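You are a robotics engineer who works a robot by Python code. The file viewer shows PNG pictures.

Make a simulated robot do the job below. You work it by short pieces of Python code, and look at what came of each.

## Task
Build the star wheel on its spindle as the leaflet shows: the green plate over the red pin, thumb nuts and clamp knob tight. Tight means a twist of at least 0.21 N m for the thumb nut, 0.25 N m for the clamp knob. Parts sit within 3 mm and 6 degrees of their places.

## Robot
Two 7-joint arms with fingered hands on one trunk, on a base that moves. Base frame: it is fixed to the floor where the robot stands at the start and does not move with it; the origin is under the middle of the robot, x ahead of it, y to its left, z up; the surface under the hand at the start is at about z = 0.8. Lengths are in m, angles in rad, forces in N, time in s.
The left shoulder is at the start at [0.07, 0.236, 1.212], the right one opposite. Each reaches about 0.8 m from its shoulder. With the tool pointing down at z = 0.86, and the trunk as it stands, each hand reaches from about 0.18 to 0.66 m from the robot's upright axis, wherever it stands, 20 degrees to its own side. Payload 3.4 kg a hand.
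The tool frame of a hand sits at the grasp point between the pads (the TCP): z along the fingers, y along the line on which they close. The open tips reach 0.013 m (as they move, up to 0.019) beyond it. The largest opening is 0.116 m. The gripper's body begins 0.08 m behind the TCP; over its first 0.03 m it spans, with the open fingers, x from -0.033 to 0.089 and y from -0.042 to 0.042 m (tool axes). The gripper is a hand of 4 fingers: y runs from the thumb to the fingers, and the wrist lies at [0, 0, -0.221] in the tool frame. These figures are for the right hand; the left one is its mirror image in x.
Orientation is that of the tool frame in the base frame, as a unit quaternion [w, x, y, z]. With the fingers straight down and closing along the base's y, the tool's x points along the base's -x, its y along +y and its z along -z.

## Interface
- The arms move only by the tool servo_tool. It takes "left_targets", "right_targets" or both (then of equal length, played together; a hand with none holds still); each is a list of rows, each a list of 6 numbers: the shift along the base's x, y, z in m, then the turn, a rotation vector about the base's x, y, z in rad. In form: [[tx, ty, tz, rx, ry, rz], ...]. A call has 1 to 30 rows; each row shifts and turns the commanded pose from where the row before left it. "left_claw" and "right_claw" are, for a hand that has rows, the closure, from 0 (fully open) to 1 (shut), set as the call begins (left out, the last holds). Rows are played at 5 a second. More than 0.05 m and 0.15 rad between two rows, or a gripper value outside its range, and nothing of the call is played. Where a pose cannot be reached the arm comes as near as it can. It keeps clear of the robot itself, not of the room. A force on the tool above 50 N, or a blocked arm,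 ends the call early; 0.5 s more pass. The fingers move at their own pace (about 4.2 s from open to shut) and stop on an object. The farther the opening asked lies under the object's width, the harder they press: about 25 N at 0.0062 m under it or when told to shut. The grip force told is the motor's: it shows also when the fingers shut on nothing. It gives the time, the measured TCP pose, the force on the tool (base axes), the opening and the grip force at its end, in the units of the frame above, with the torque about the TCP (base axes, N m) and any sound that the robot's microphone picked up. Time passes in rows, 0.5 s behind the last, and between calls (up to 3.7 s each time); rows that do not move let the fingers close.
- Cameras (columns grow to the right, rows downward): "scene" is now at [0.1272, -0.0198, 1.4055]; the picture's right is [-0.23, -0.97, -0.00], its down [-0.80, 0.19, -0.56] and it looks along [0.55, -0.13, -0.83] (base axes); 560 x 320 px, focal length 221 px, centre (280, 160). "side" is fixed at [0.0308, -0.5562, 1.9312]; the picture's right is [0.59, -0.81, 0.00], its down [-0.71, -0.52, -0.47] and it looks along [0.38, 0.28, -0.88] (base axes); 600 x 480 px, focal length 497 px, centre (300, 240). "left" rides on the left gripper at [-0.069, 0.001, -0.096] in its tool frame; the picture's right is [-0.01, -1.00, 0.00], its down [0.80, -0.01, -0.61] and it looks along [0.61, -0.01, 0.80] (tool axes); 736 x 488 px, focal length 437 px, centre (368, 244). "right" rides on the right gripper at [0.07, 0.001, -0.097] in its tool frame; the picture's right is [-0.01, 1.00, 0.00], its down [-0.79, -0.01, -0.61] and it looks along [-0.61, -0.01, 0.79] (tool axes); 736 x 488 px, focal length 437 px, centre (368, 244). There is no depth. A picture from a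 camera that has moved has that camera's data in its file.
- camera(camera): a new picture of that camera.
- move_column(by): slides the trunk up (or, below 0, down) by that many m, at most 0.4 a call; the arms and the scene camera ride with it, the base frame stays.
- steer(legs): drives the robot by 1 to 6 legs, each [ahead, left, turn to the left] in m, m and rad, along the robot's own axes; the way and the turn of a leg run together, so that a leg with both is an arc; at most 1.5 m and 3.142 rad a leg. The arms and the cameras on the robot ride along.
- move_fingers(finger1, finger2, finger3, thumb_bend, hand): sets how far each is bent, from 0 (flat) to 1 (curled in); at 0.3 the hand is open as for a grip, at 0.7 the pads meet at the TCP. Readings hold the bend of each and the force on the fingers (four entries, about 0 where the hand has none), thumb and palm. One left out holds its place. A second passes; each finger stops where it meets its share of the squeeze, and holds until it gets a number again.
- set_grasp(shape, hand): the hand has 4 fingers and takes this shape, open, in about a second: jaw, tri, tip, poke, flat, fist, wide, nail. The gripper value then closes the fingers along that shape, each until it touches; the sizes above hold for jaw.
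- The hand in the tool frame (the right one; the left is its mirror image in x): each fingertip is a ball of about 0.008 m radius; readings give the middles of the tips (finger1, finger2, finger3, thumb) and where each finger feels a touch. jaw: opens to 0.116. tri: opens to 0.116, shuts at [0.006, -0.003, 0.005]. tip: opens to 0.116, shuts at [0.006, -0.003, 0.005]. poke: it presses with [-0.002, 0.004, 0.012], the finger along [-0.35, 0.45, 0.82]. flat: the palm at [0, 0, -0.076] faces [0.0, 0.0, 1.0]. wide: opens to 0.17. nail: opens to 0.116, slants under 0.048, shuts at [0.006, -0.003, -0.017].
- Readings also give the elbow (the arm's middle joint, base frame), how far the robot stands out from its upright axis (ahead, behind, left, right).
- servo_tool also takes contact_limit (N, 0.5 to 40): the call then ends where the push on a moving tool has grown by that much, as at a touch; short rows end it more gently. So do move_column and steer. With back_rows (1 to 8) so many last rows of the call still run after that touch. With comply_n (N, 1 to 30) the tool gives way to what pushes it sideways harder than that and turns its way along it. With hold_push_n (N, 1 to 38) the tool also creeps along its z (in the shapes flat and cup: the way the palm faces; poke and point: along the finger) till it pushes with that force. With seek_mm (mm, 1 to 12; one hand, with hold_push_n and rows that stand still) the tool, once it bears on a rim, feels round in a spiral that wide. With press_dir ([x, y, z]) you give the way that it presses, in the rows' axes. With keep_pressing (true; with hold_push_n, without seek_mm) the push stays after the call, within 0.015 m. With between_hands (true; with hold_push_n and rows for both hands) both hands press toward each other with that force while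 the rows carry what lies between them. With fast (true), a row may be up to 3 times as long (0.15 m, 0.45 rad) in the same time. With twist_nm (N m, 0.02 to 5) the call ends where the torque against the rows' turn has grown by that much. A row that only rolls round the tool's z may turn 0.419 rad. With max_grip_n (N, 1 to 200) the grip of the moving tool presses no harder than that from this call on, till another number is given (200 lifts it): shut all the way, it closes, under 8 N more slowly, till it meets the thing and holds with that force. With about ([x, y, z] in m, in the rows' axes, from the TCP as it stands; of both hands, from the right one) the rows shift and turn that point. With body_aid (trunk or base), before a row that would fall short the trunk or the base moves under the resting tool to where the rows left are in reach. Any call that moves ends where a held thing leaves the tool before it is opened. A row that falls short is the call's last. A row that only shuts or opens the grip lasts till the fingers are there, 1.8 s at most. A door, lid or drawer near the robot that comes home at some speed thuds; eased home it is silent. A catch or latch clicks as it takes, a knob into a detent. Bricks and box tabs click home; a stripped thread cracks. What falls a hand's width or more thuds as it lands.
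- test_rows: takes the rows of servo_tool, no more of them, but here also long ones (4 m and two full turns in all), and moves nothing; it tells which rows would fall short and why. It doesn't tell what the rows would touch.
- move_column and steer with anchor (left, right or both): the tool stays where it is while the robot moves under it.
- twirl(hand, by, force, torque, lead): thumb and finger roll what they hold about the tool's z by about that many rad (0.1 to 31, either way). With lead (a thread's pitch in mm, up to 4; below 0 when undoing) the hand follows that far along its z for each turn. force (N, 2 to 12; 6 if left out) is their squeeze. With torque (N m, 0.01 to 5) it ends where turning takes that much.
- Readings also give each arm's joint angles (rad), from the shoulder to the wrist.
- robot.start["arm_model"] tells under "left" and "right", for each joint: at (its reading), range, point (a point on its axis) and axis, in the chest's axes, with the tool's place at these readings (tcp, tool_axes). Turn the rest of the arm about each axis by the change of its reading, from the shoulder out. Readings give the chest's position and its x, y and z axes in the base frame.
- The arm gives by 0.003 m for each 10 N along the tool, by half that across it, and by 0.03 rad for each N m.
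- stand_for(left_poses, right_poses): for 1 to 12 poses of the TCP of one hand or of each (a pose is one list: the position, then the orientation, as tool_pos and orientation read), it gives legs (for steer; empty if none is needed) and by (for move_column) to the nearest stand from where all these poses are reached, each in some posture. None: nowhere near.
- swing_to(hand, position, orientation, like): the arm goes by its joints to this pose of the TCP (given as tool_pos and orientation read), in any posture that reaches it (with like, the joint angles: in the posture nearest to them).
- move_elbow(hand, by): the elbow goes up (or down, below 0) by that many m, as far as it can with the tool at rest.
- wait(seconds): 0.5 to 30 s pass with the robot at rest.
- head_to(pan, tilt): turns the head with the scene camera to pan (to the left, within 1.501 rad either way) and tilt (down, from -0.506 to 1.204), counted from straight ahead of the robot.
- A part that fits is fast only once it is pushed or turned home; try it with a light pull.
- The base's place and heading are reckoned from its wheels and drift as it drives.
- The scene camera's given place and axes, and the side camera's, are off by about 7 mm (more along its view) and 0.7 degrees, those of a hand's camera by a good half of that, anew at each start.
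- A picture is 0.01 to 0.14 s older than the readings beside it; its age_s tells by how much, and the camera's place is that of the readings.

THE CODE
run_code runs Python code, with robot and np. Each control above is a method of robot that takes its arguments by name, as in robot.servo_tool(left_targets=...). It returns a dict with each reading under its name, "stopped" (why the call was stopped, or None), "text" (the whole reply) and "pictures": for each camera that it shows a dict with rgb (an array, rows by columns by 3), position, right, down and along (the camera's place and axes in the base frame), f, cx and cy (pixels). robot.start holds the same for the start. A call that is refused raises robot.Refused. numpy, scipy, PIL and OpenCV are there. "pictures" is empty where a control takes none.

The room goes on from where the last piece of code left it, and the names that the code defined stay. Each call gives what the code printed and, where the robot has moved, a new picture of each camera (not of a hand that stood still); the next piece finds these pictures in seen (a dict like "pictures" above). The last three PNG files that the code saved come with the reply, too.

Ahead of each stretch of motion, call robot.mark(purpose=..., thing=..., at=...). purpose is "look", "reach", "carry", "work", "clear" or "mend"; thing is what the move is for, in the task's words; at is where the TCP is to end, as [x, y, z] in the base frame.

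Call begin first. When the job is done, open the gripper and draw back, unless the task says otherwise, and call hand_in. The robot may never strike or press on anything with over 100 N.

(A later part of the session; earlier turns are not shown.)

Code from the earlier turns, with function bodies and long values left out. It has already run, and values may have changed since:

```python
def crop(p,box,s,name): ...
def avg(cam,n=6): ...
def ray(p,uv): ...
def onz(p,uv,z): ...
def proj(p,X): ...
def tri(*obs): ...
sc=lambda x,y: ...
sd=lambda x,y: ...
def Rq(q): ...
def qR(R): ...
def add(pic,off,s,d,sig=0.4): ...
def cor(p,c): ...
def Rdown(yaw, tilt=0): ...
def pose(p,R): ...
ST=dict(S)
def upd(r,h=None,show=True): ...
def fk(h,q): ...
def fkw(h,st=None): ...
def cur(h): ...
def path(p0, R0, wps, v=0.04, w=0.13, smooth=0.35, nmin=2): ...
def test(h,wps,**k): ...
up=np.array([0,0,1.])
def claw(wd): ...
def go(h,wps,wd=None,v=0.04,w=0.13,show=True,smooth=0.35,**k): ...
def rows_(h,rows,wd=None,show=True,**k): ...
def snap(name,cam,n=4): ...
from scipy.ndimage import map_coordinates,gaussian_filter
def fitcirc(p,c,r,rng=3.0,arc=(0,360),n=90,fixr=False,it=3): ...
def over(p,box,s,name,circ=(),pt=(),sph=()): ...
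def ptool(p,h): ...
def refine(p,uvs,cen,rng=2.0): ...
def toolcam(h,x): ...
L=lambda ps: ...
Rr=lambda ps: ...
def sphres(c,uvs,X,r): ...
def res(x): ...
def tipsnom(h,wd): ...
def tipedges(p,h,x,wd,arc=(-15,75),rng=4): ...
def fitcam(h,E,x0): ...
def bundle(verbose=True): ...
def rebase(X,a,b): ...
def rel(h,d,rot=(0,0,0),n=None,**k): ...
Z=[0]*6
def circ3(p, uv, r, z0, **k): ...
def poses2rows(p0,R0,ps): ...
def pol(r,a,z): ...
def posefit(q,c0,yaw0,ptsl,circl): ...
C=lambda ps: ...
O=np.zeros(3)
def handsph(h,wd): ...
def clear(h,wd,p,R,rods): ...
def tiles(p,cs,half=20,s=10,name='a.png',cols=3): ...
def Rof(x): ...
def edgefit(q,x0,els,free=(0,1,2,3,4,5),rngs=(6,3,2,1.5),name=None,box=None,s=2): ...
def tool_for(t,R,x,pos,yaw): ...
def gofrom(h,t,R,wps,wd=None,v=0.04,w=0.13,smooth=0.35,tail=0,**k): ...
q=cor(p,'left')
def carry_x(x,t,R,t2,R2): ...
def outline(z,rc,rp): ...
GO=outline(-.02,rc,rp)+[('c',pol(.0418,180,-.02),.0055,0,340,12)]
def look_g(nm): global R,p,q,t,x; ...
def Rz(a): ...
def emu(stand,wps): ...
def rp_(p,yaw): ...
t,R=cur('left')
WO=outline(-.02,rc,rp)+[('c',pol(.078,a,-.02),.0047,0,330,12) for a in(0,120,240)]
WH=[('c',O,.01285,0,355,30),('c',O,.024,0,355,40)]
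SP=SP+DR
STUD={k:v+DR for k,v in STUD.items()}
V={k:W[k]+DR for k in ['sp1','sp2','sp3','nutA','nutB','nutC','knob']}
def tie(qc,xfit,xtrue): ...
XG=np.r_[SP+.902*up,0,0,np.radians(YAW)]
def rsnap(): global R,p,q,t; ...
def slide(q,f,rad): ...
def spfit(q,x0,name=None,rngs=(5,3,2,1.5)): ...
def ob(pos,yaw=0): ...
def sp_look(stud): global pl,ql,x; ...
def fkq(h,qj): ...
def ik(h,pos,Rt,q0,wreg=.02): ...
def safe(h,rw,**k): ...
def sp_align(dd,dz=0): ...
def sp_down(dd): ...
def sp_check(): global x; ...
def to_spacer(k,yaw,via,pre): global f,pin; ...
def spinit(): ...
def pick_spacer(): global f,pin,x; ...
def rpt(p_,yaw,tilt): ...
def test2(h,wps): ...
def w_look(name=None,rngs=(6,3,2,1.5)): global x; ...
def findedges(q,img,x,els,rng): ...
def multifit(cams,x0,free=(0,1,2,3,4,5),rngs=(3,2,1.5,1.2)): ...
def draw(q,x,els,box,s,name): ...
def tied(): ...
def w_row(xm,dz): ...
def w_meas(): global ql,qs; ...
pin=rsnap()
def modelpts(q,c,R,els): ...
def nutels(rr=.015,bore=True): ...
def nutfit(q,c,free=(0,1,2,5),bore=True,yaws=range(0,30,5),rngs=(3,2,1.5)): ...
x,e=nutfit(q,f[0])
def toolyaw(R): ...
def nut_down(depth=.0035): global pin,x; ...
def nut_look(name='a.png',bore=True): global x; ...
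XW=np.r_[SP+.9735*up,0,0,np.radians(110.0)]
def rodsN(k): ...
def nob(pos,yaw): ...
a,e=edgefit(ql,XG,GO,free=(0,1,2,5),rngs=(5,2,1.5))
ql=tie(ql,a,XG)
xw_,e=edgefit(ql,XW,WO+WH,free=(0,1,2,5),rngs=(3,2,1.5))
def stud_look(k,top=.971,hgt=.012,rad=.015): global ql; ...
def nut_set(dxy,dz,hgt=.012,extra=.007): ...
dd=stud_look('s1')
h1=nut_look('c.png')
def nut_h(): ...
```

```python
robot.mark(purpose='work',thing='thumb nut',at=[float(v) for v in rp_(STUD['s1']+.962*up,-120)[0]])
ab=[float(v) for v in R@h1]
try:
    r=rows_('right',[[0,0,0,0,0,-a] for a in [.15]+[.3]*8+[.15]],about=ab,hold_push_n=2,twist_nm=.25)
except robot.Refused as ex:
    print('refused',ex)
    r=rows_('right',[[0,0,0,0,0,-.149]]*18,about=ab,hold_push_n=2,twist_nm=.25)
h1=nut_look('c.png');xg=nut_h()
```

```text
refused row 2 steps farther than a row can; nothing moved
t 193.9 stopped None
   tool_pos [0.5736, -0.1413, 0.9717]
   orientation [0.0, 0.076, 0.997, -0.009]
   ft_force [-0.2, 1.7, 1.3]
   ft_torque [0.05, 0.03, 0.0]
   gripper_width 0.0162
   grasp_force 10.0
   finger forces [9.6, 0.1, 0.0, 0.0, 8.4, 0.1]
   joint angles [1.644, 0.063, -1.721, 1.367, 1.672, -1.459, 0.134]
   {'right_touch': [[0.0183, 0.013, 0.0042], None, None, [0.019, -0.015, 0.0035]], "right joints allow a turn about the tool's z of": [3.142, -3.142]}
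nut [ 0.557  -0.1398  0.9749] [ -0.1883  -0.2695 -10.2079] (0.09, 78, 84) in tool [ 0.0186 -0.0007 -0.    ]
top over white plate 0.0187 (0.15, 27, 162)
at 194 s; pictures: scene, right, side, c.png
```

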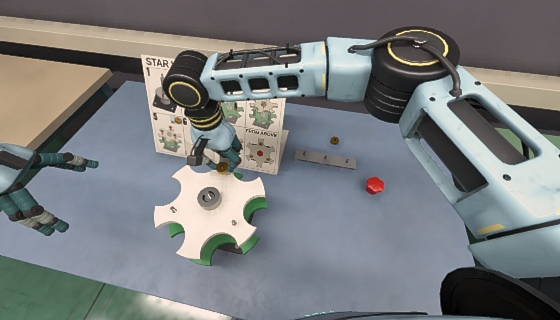

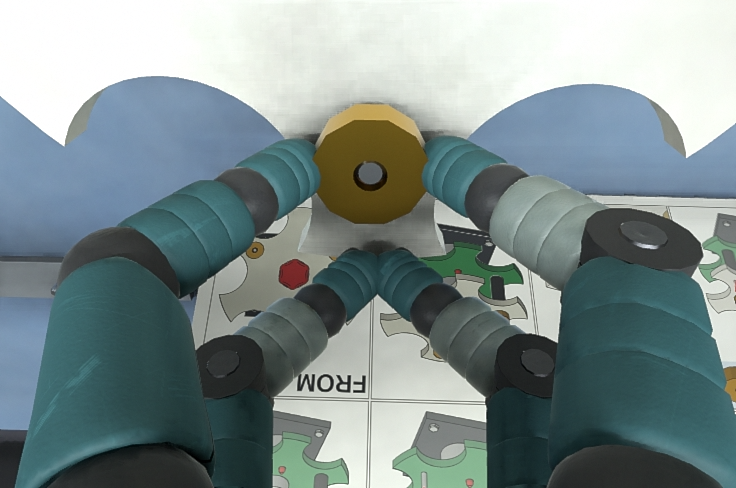

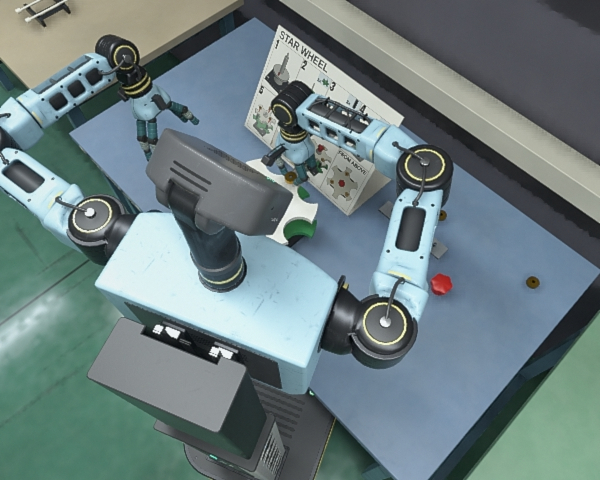

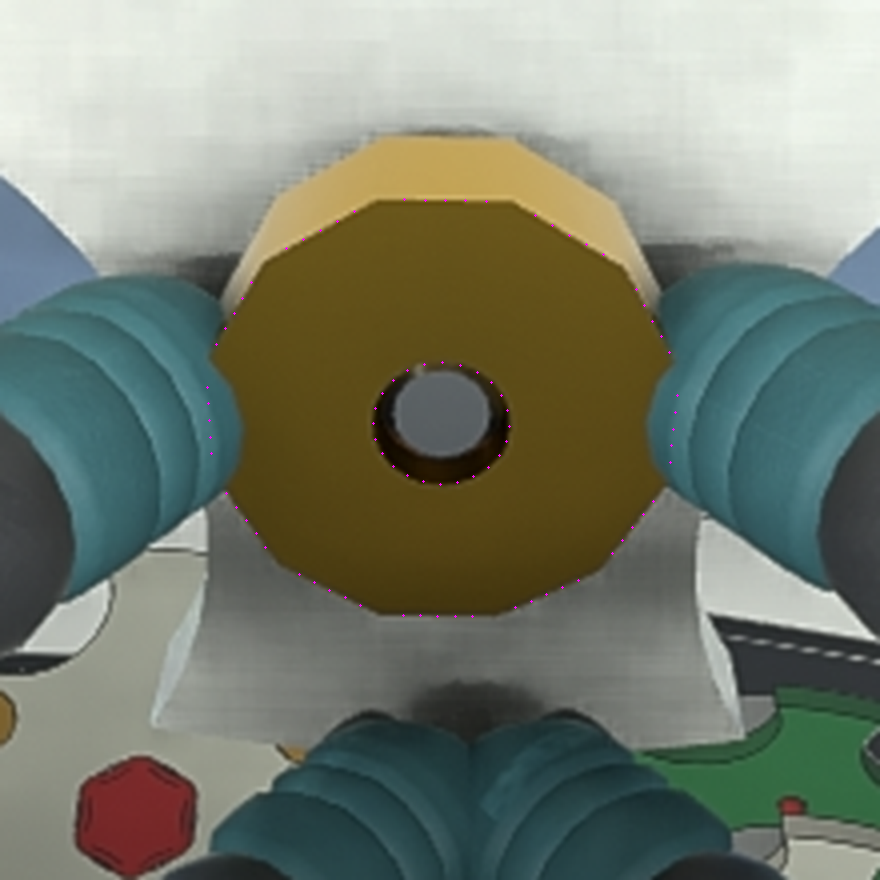

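```python
def turnrows(a,step,lead=0):
    n=int(np.ceil(abs(a)/step+1));w_=np.ones(n);w_[[0,-1]]=.5;w_*=a/w_.sum()
    return [[0,0,lead*v/(2*np.pi),0,0,v] for v in w_]
def studz():
    # height of the stud's flat top against the nut's top, from where it shows on the nut's axis
    best=None
    for dz in np.arange(-.003,.008,.001):
        x_,e=edgefit(q,np.r_[x[:3]+dz*up,0,0,0],[('c',O,.003,0,345,24)],free=(2,),rngs=(1.5,1.2))
        img=gaussian_filter(q['rgb'].astype(float),(.7,.7,0));uv=proj(q,x_[:3]+np.array([pol(rr,a,0) for rr in(0,.0012,.0024) for a in range(0,360,30)]))
        sdv=np.std([map_coordinates(img[...,c],[uv[:,1]-.5,uv[:,0]-.5],order=1) for c in range(3)],1).sum()
        sc_=e[0]+.3*(1-e[1]/e[2])+sdv*.05
        if best is None or sc_<best[0]: best=(sc_,x_[2]-x[2])
    return round(best[1],4)
def nut_on():
    global x
    rsnap();f=fitcirc(q,x[:3],.0147,rng=12,fixr=True)
    x,e=nutfit(q,f[0],bore=False);h=R.T@(x[:3]-t)
    print('yaw %.0f'%toolyaw(R),'nut in tool',h,'flats %.1f'%((np.degrees(x[5])-toolyaw(R)+15)%30-15),e,'stud over nut',studz());return h
print(studz())
r=rows_('right',turnrows(-np.radians(123),.25,.0015),about=[float(v) for v in R@h1],fast=True,twist_nm=.25)
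h1=nut_on();draw(q,x,nutels(),(260,70,480,290),4,'a.png')
r=rows_('right',[Z]*3+turnrows(np.radians(240),.36),wd=.037,about=[float(v) for v in R@h1],fast=True)
h1=nut_on();draw(q,x,nutels(),(260,70,480,290),4,'b.png')
```

```text
-0.0015
t 196.4 stopped None
   tool_pos [0.5443, -0.1535, 0.9717]
   orientation [-0.004, 0.913, 0.408, -0.003]
   ft_force [0.5, -0.5, 0.5]
   ft_torque [0.0, -0.05, 0.03]
   gripper_width 0.0162
   grasp_force 10.1
   finger forces [9.5, 0.1, 0.0, 0.1, 8.3, 0.0]
   joint angles [1.724, 0.119, -1.796, 1.545, 1.74, -1.361, 2.384]
   {'right_touch': [[0.0182, 0.0123, 0.0045], None, None, [0.0187, -0.0143, 0.0038]], "right joints allow a turn about the tool's z of": [0.698, -5.236]}
yaw -132 nut in tool [ 0.0187 -0.0005 -0.0007] flats -0.8 (0.1, 56, 60) stud over nut -0.0009
t 200.9 stopped None
   tool_pos [0.5512, -0.1213, 0.9706]
   orientation [-0.006, 0.81, -0.586, 0.003]
   ft_force [-0.1, -0.2, 0.0]
   ft_torque [0.0, -0.05, 0.0]
   gripper_width 0.0377
   grasp_force 0.0
   finger forces [0.0, 0.0, 0.0, 0.0, 0.0, 0.1]
   joint angles [1.63, 0.017, -1.689, 1.395, 1.635, -1.457, -1.829]
   {"right joints allow a turn about the tool's z of": [4.887, -1.047]}
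yaw -252 nut in tool [ 0.0192  0.0004 -0.0019] flats -1.0 (0.11, 59, 60) stud over nut -0.0008
at 201 s; pictures: scene, right, side, a.png, b.png
```

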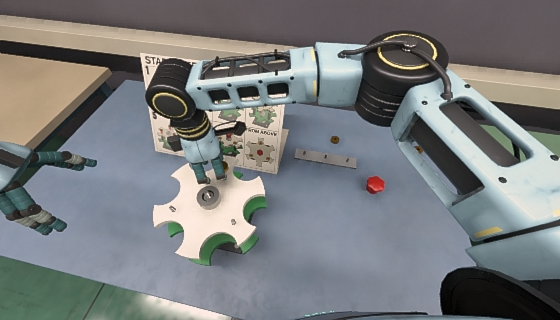

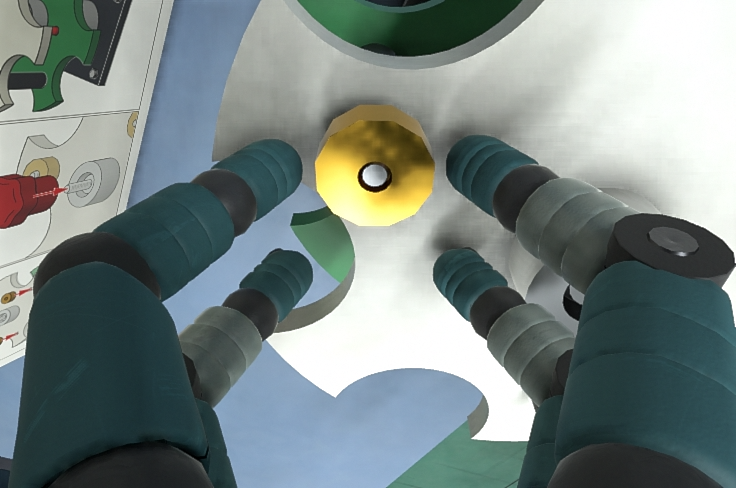

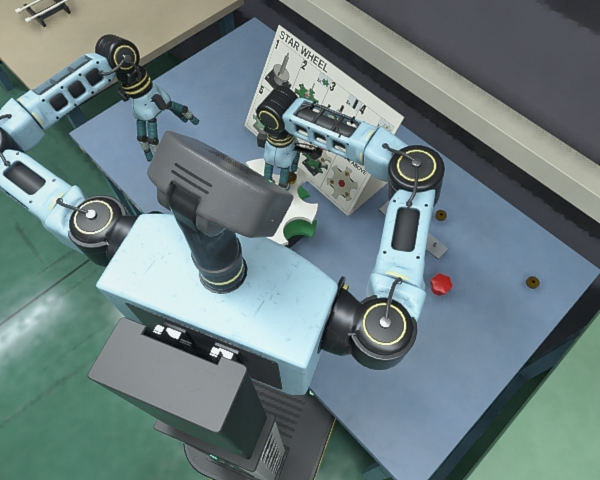

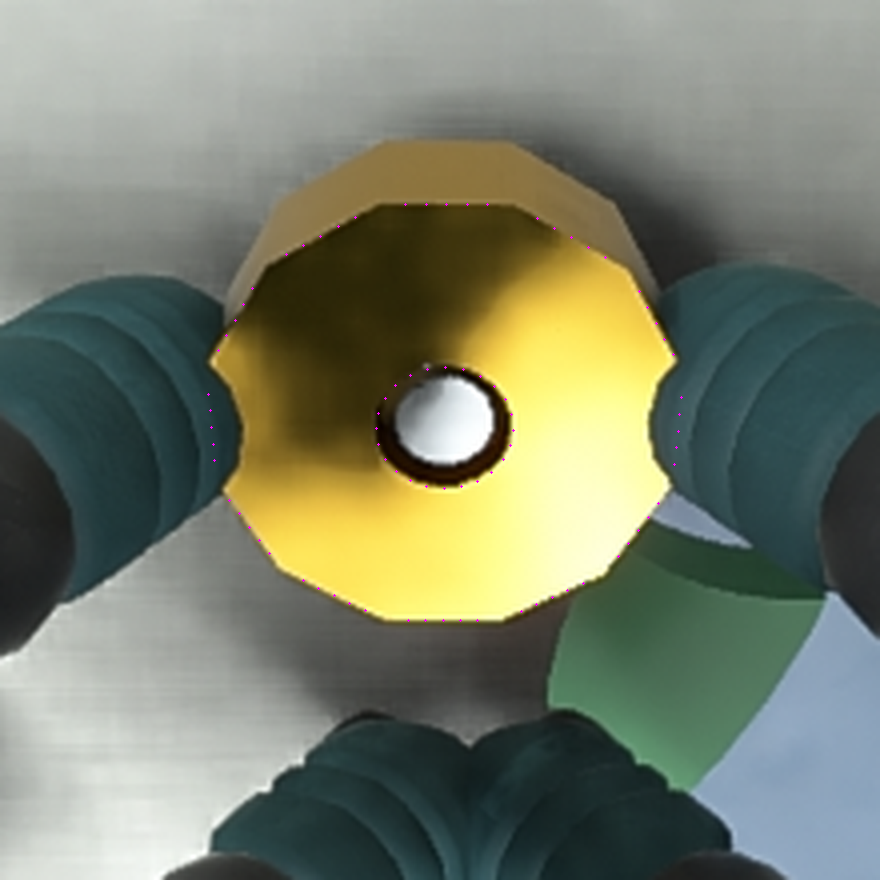

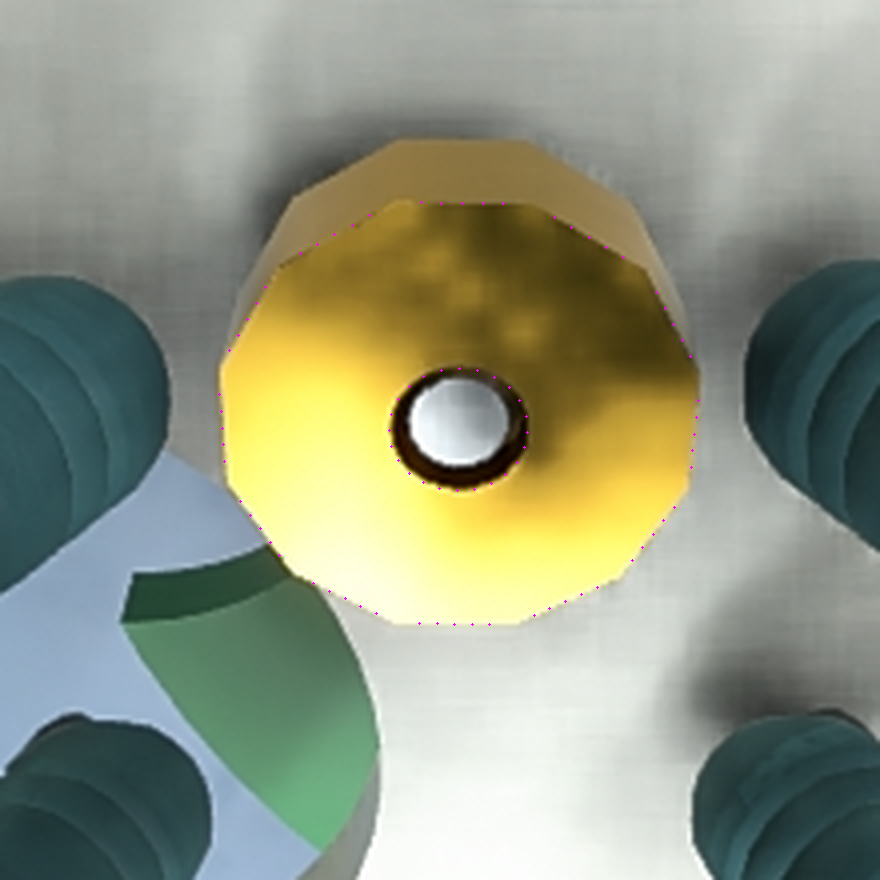

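```python
HN=np.array([.0186,0,.0006])
def fwd(h,deg=240,grip=12,step=.28,tw=.2,lead=.0015,H=None):
    H=HN if H is None else H
    sh=R@(h-H)
    r=rows_('right',[np.r_[sh,0,0,0]]+[Z]*4+turnrows(-np.radians(deg),step,lead),wd=0.0,max_grip_n=grip,about=[float(v) for v in R@H],fast=True,twist_nm=tw,show=False)
    print('t',r['clock'],r['stopped'],'F',r['right_ft_force'],'T',r['right_ft_torque'],r['right_finger forces'],[ (k,v) for k,v in r.items() if 'sound' in k or 'hear' in k]);return r
def back(h,deg=240,wd=.037):
    return rows_('right',[Z]*3+turnrows(np.radians(deg),.38),wd=wd,about=[float(v) for v in R@h],fast=True,show=False)
for i in range(4):
    r=fwd(h1);h1=nut_on()
    if r['stopped'] or studz()>.004: break
    r=back(h1);h1=nut_on()
    if r['stopped'] or np.linalg.norm(h1-HN)>.004: break
draw(q,x,nutels(),(260,70,480,290),4,'a.png')
```

```text
t 205.8 None F [2.4, 0.2, -0.7] T [0.01, 0.02, 0.02] [11.6, 0.0, 0.0, 0.0, 9.6, 0.0] []
yaw -132 nut in tool [ 0.0188 -0.0003 -0.    ] flats -10.8 (0.08, 51, 60) stud over nut -0.0002
yaw -252 nut in tool [ 0.0202 -0.0002 -0.    ] flats -10.3 (0.1, 60, 60) stud over nut -0.0002
t 215.2 None F [-0.6, 3.3, 1.1] T [0.0, -0.02, 0.06] [10.5, 0.1, 0.1, 0.1, 12.0, 0.0] []
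yaw -132 nut in tool [ 0.0189  0.0003 -0.0002] flats 8.6 (0.1, 54, 60) stud over nut 0.0006
yaw -252 nut in tool [ 0.0187 -0.0004  0.0001] flats 8.7 (0.09, 59, 60) stud over nut 0.0005
t 226.4 None F [-4.1, 0.5, 1.2] T [0.02, 0.02, 0.08] [9.8, 0.1, 0.0, 0.1, 13.2, 0.0] []
yaw -132 nut in tool [ 0.019   0.0025 -0.0047] flats 2.3 (0.24, 27, 60) stud over nut 0.0065
at 226 s; pictures: scene, right, side, a.png
```

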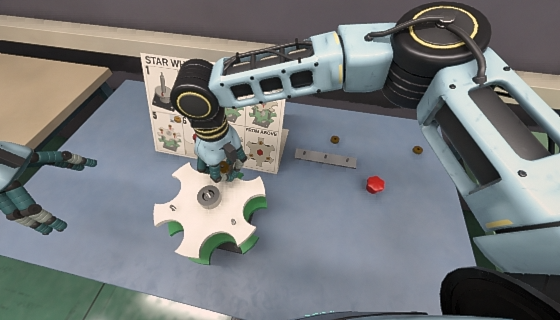

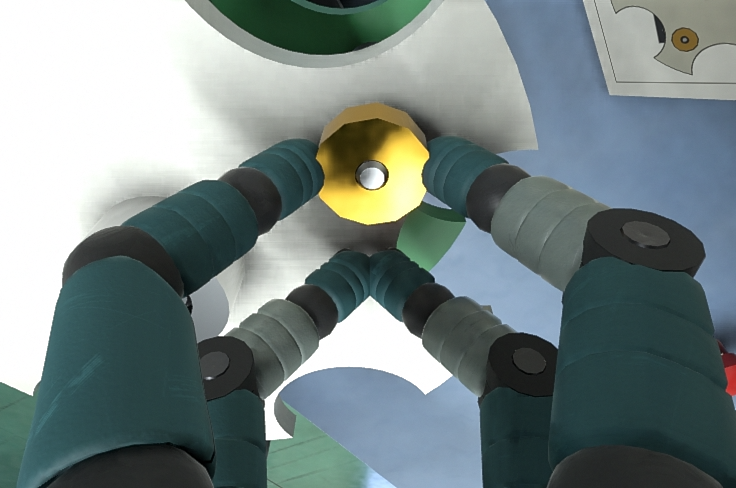

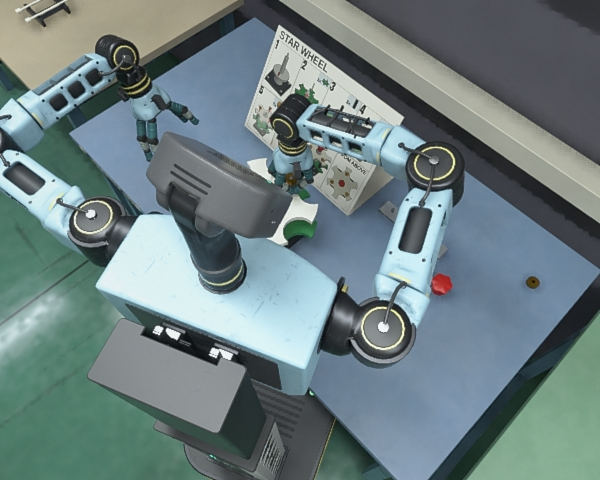

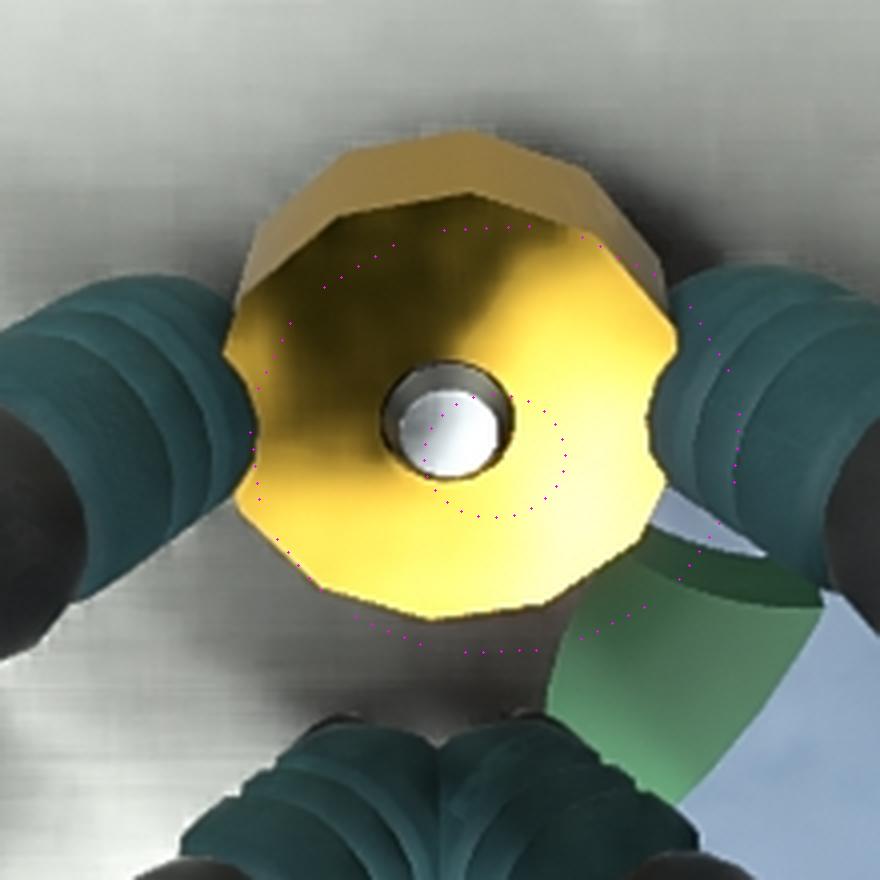

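```python
print(ST['chest position'],ST['left_tool_pos'],ST['right_joint angles'],ST['right_elbow'])
def nut_on(pr=True):
    global x
    rsnap();best=None
    for dx in(0,-.002,.002):
        for dy in(0,-.002,.002):
            x_,e=nutfit(q,t+R@(HN+[dx,dy,0]),bore=False,yaws=[toolyaw(R)+a for a in(0,10,20)],rngs=(5,3,1.5))
            sc_=e[0]+.6*(1-e[1]/e[2])
            if best is None or sc_<best[0]: best=(sc_,x_,e)
            if best[0]<.2: break
        if best[0]<.2: break
    _,x,e=best;h=R.T@(x[:3]-t)
    if pr: print('yaw %.0f'%toolyaw(R),'nut in tool',h,'flats %.1f'%((np.degrees(x[5])-toolyaw(R)+15)%30-15),e,'stud over nut',studz())
    assert best[0]<.38,best
    return h
h1=nut_on();draw(q,x,nutels(),(260,70,480,290),4,'a.png')
crop(avg('left',3),(190,150,540,470),3,'b.png')
```

```text
[0.1495, -0.3103, 1.2105] [0.4536, 0.1256, 1.0205] [1.74, 0.122, -1.805, 1.543, 1.763, -1.358, 2.37] [0.543, -0.4565, 1.2499]
yaw -132 nut in tool [ 0.0188 -0.0002 -0.0001] flats 10.3 (0.12, 53, 60) stud over nut 0.0012
at 226 s; pictures: a.png, b.png
```

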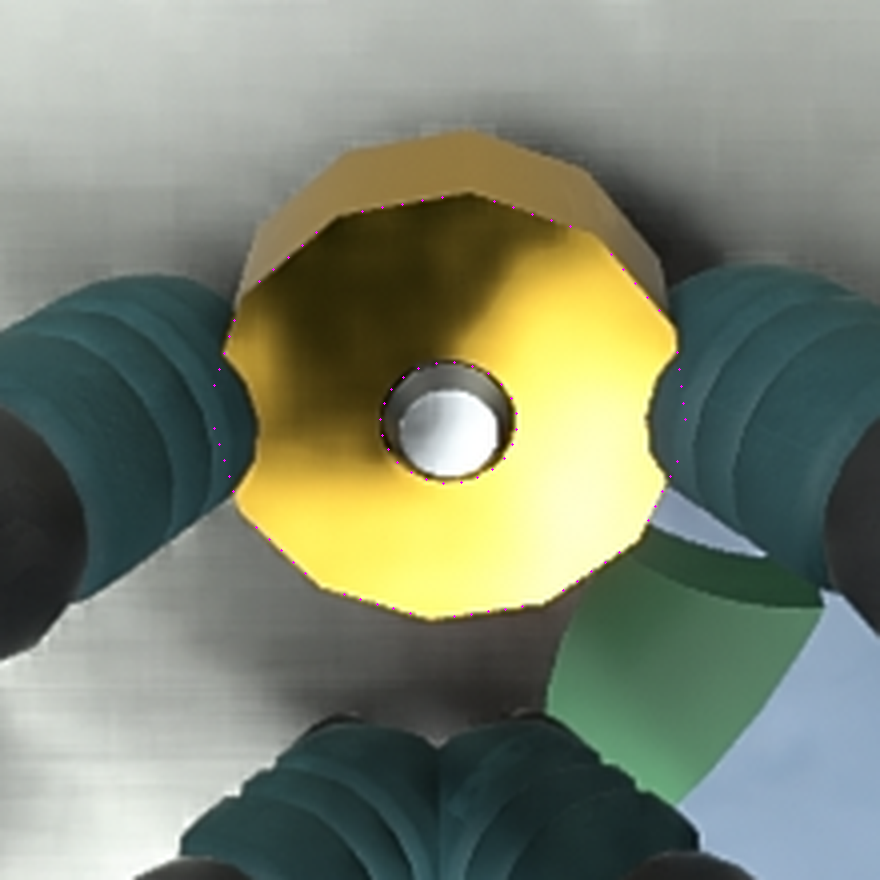

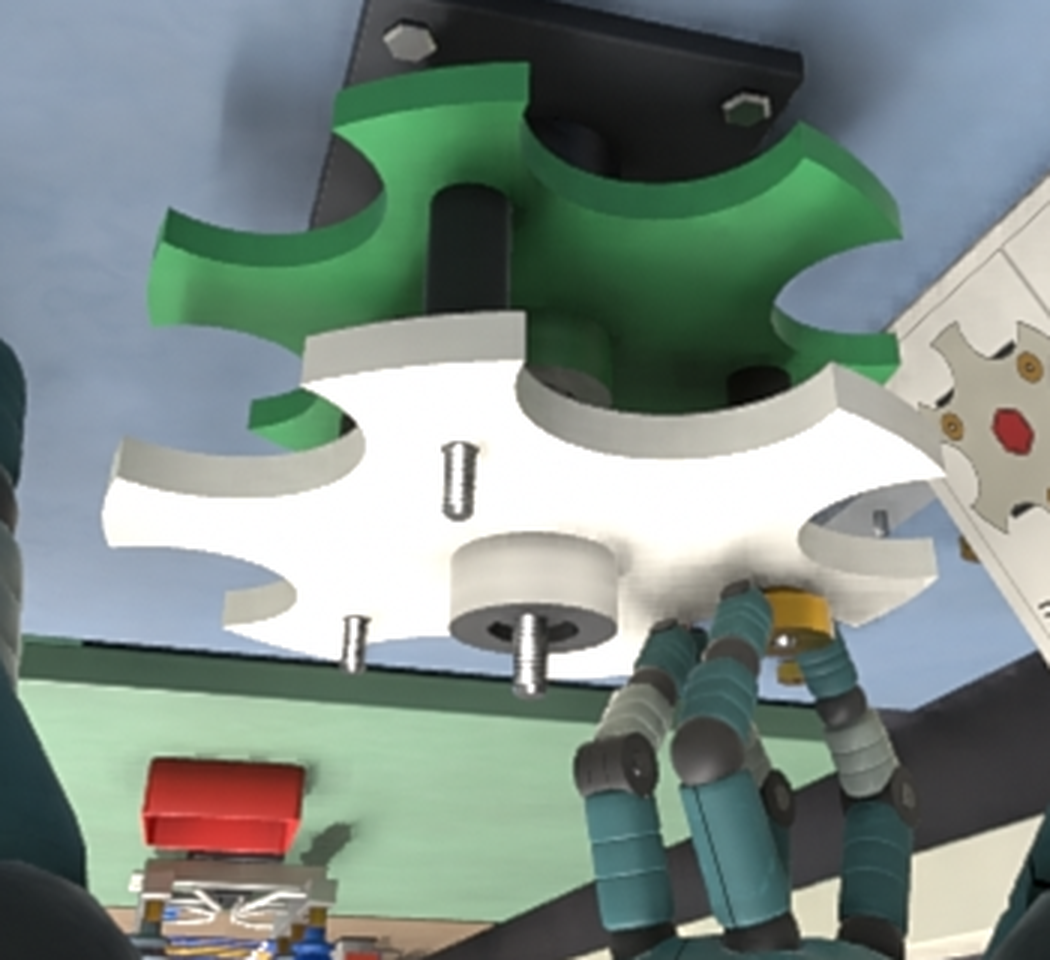

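```python
def run_down(n,stop_at=.0046):
    global h1,r
    z0=studz()
    for i in range(n):
        r=back(h1);h1=nut_on(False)
        if r['stopped'] or np.linalg.norm(h1-HN)>.004: print('check',r['stopped'],h1);break
        r=fwd(h1,lead=.00125);h1=nut_on();z1=studz()
        if r['stopped'] or z1>stop_at or z1-z0<.0004: break
        z0=z1
    draw(q,x,nutels(),(260,70,480,290),4,'a.png')
run_down(5)
```

```text
t 237.6 None F [-2.9, 2.7, 0.3] T [0.0, 0.06, 0.12] [9.0, 0.0, 0.0, 0.0, 13.1, 0.0] []
yaw -132 nut in tool [0.0189 0.     0.0003] flats 14.4 (0.1, 54, 60) stud over nut 0.0071
at 238 s; pictures: scene, side, a.png
```

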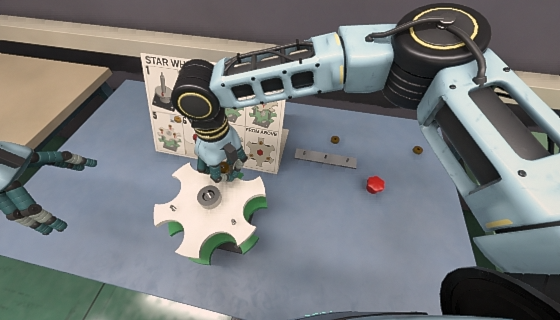

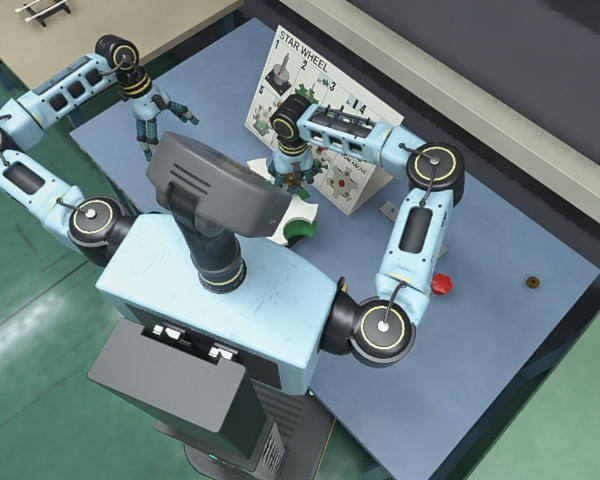

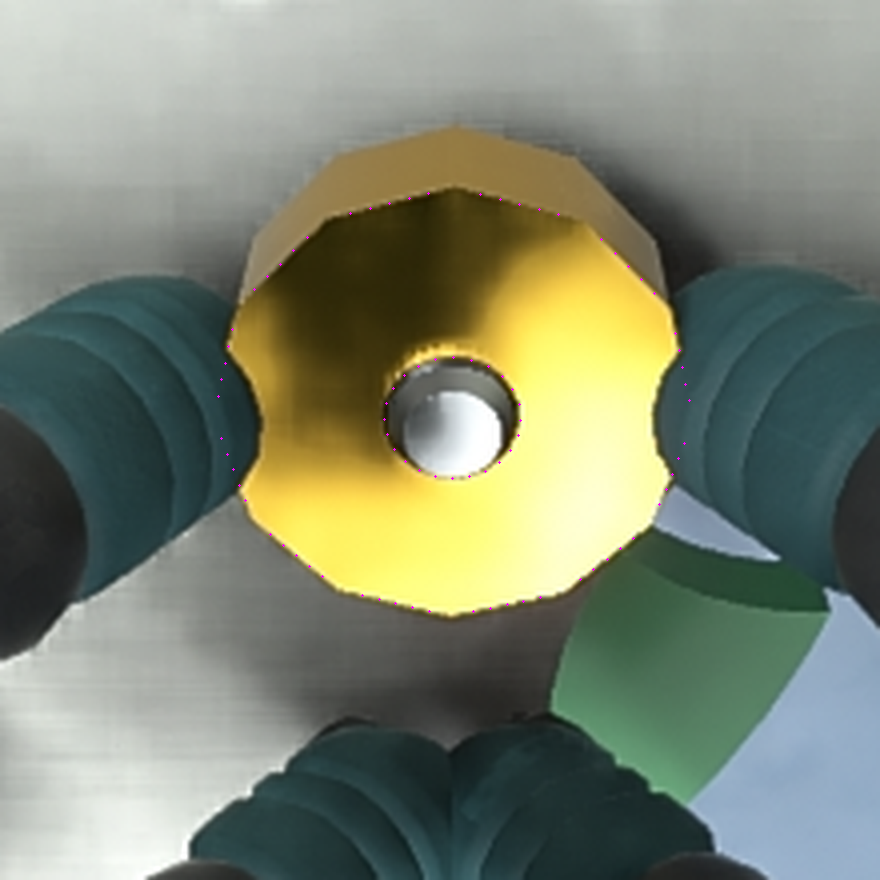

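```python
ZS=[.002]
def studz(upd_=False):
    best=None
    for dz in ZS[0]+np.array([0,.0005,.001]):
        x_,e=edgefit(q,np.r_[x[:3]+dz*up,0,0,0],[('c',O,.003,0,345,24)],free=(2,),rngs=(1.5,1.2))
        sc_=e[0]+.8*(1-e[1]/e[2])
        if best is None or sc_<best[0]: best=(sc_,x_[2]-x[2])
    if upd_: ZS[0]=best[1]
    return round(best[1],4)
def tz(r,h): return round(r['right_ft_torque'][2]-np.cross(cur('right')[1]@h,r['right_ft_force'])[2],3)
def run_down(n,stop_at=.0046):
    global h1,r
    z0=studz(True)
    for i in range(n):
        r=back(h1);h1=nut_on(False)
        if r['stopped'] or np.linalg.norm(h1-HN)>.004: print('check',r['stopped'],h1);break
        r=fwd(h1,lead=.00125);h1=nut_on();z1=studz(True);print('   twist',tz(r,h1))
        if r['stopped'] or z1>stop_at or z1-z0<.0004: break
        z0=z1
    draw(q,x,nutels(),(260,70,480,290),4,'a.png')
print(studz())
run_down(4)
```

```text
0.0019
t 247.3 None F [-0.6, 1.1, 0.1] T [0.04, 0.04, 0.07] [10.4, 0.1, 0.0, 0.0, 12.0, 0.0] []
yaw -132 nut in tool [ 0.0197 -0.0006 -0.0001] flats 0.8 (0.12, 56, 60) stud over nut 0.0025
   twist 0.047
t 256.6 stopped in row 21 (right hand): the torque grew by the amount asked; the commanded pose is now the measured one F [-0.6, -1.4, 1.3] T [0.01, 0.02, 0.19] [12.4, 0.0, 0.1, 0.1, 12.9, 0.0] []
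yaw -121 nut in tool [0.0184 0.0003 0.0001] flats 7.3 (0.12, 54, 60) stud over nut 0.0031
   twist 0.194
at 257 s; pictures: scene, right, side, a.png
```

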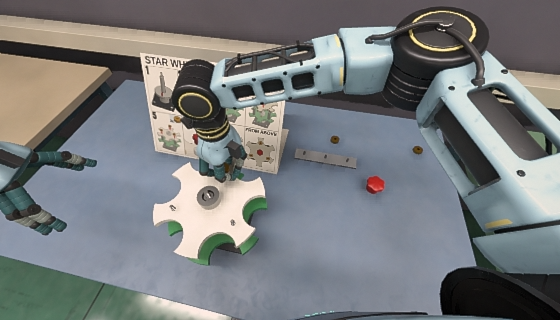

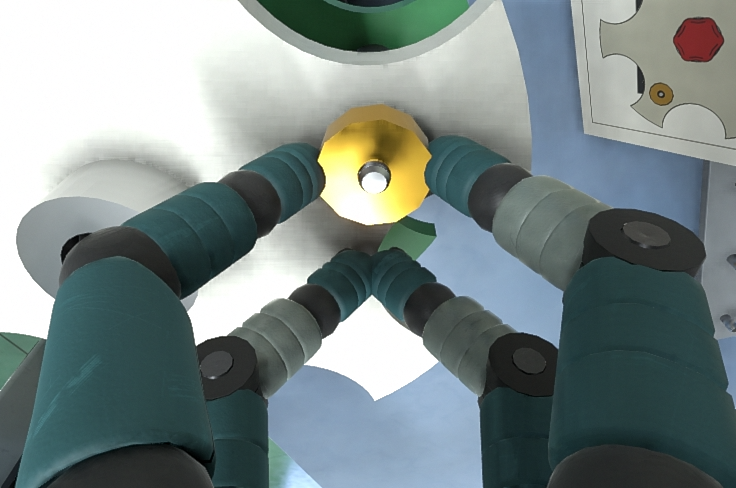

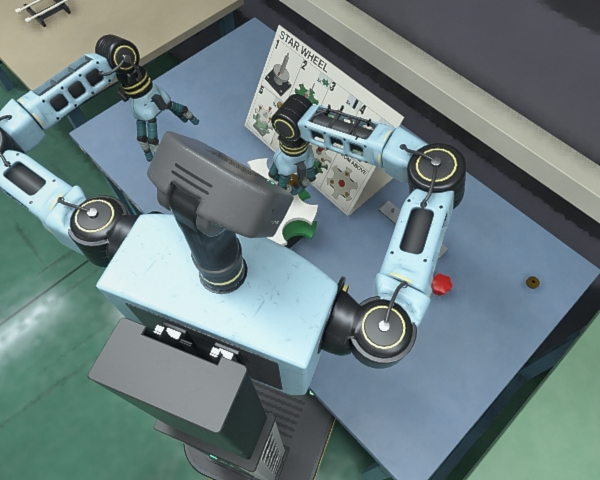

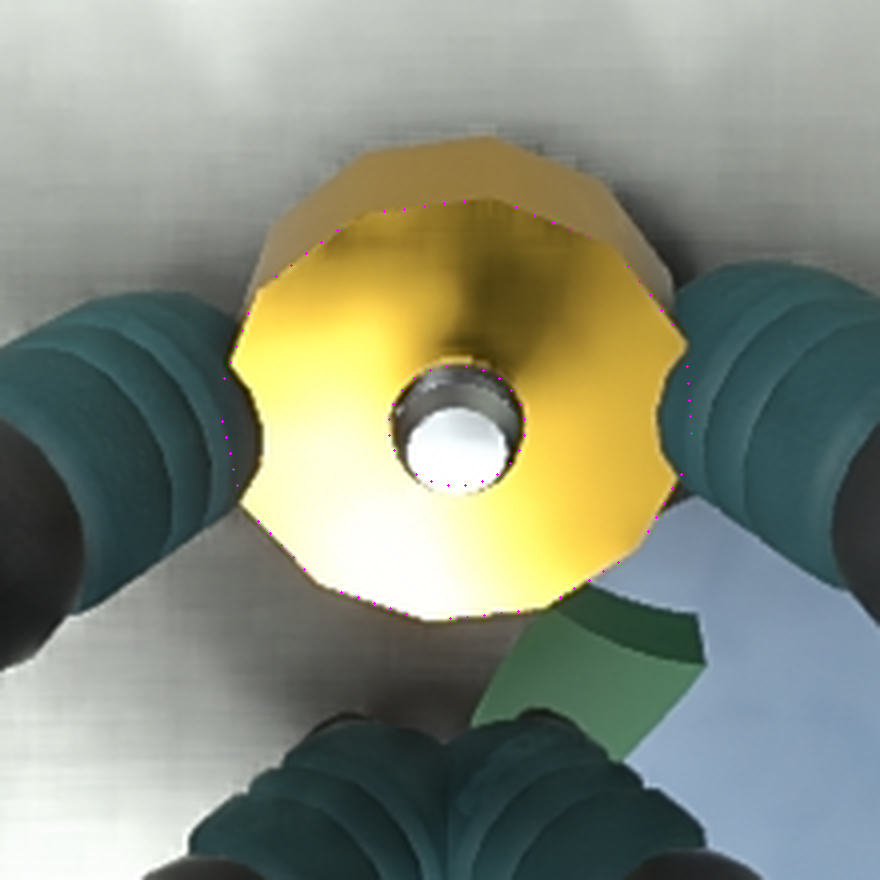

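```python
xg=nut_h()
def twist_now(h,n=2):
    v=[tz(upd(robot.wait(seconds=.5)),h) for i in range(n)];return v
def nutang(): 
    xg,e=edgefit(q,XW,WO,free=(0,1,2,5),rngs=(9,4,2,1.5));return round((np.degrees(x[5]-xg[5]))%30,1)
print('nut angle on plate',nutang())
r=rows_('right',[Z]*2+[[0,0,0,0,0,-.035]]*12,wd=0.0,max_grip_n=25,about=[float(v) for v in R@h1],twist_nm=.15)
print('twist',tz(r,h1));h1=nut_on();print('nut angle on plate',nutang());draw(q,x,nutels(),(260,70,480,290),4,'a.png')
```

```text
top over white plate 0.0146 (0.4, 38, 162)
nut angle on plate 15.0
t 258.0 stopped stopped in row 4 (right hand): the torque grew by the amount asked; the commanded pose is now the measured one
   tool_pos [0.5461, -0.1569, 0.9683]
   orientation [-0.002, 0.874, 0.487, -0.007]
   ft_force [0.8, -3.1, 0.3]
   ft_torque [-0.02, 0.02, 0.26]
   gripper_width 0.0163
   grasp_force 24.1
   finger forces [25.1, 0.0, 0.1, 0.0, 24.1, 0.0]
   joint angles [1.717, 0.126, -1.784, 1.543, 1.735, -1.384, 2.199]
   {'right_touch': [[0.0169, 0.0148, 0.0037], None, None, [0.019, -0.0139, 0.0025]], "right joints allow a turn about the tool's z of": [0.873, -5.061], 'stopped in row 4 (right hand)': 'the torque grew by the amount asked; the commanded pose is now the measured one'}
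twist 0.303
yaw -122 nut in tool [0.0186 0.0004 0.0001] flats 6.4 (0.13, 55, 60) stud over nut 0.003
nut angle on plate 14.2
at 258 s; pictures: scene, side, a.png
```

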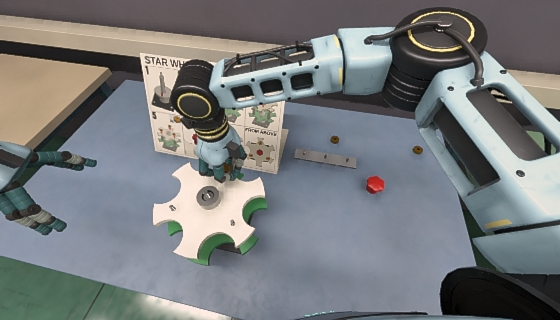

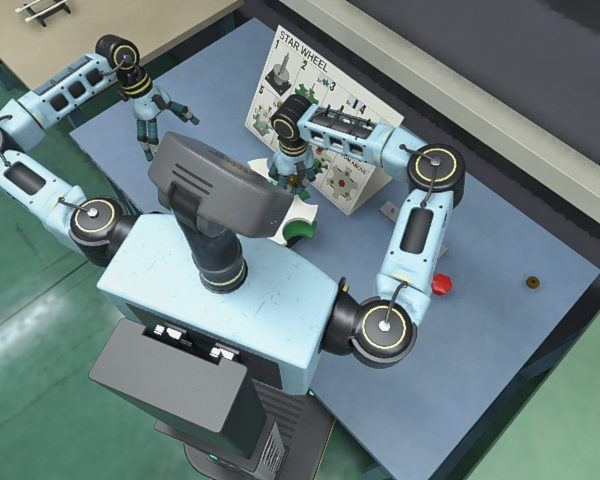

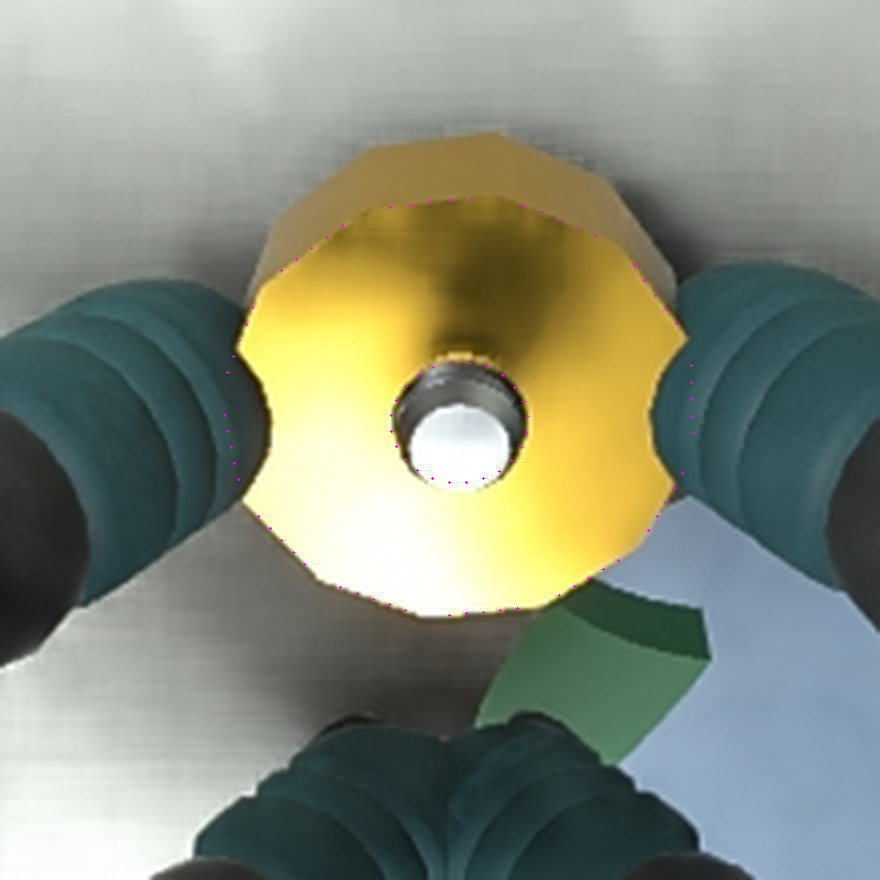

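```python
print(twist_now(h1,2))
tgs=[(t+.05*up,R),rp_((.63,-.33,1.0),-80),rp_(V['nutB']+[-.02,.01,.09],-45),rp_(V['nutB']+.022*up,-35),rp_(V['nutB']-.004*up,-35),rp_(V['nutB']+.03*up,-35),rp_((.62,-.34,1.0),50),rp_(STUD['s3']+1.03*up,100),rp_(STUD['s3']+.97*up,100)]
print(test2('right',tgs))
```

```text
[np.float64(0.29), np.float64(0.263)]
every row is in reach
at 259 s; pictures: scene, side
```

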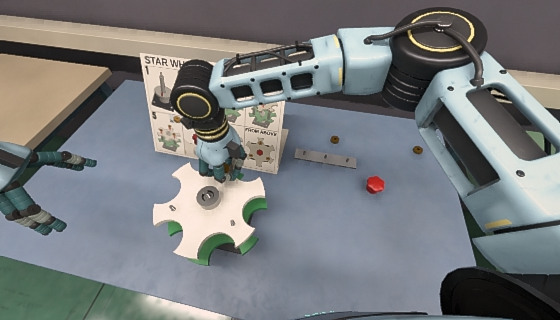

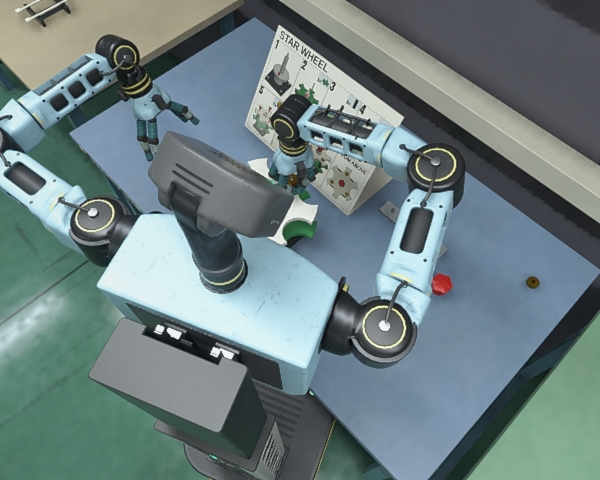

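```python
V['nutB']=np.array([.7792,-.456,.815]);V['nutC']=np.array([.7448,-.729,.815])
def to_nut(k,yaw,via):
    global pin,x
    robot.mark(purpose='clear',thing='thumb nut',at=[float(v) for v in t+.05*up])
    rows_('right',[Z]*3,wd=0.040,show=False)
    robot.mark(purpose='reach',thing='thumb nut',at=[float(v) for v in rp_(V[k]-.0035*up,yaw)[0]])
    rsnap()
    r=safe('right',path(t,R,[(t+.055*up,R)]+via+[rp_(V[k]+.022*up,yaw)],v=.04,w=.145,smooth=.3))
    pin=rsnap();f=fitcirc(q,V[k],.0147,rng=10,fixr=True);x,e=nutfit(q,f[0]);print(x[:3],np.degrees(x[5])%30,e,pin)
    u=proj(q,x[:3]).astype(int);draw(q,x,nutels(),(u[0]-70,u[1]-70,u[0]+70,u[1]+70),5,'a.png')
to_nut('nutB',-30,[rp_((.63,-.34,.99),-75),rp_(V['nutB']+[-.02,.01,.075],-36)])
crop(avg('left',3),(190,150,540,470),3,'b.png')
```

```text
t 265.0 stopped None
   tool_pos [0.7946, -0.4675, 0.8405]
   orientation [0.0, 0.26, 0.966, 0.0]
   ft_force [0.1, -1.5, -0.4]
   ft_torque [0.01, -0.03, 0.01]
   gripper_width 0.0394
   grasp_force 0.1
   finger forces [0.0, 0.0, 0.0, 0.1, 0.1, 0.0]
   joint angles [1.388, 0.646, -1.782, 0.955, 1.637, -1.22, -0.473]
   {"right joints allow a turn about the tool's z of": [3.491, -2.443]}
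[ 0.7792 -0.4567  0.8148] 23.26811062883751 (0.09, 84, 84) [ 0.7782 -0.4581  0.8363]
at 265 s; pictures: scene, right, side, a.png, b.png
```

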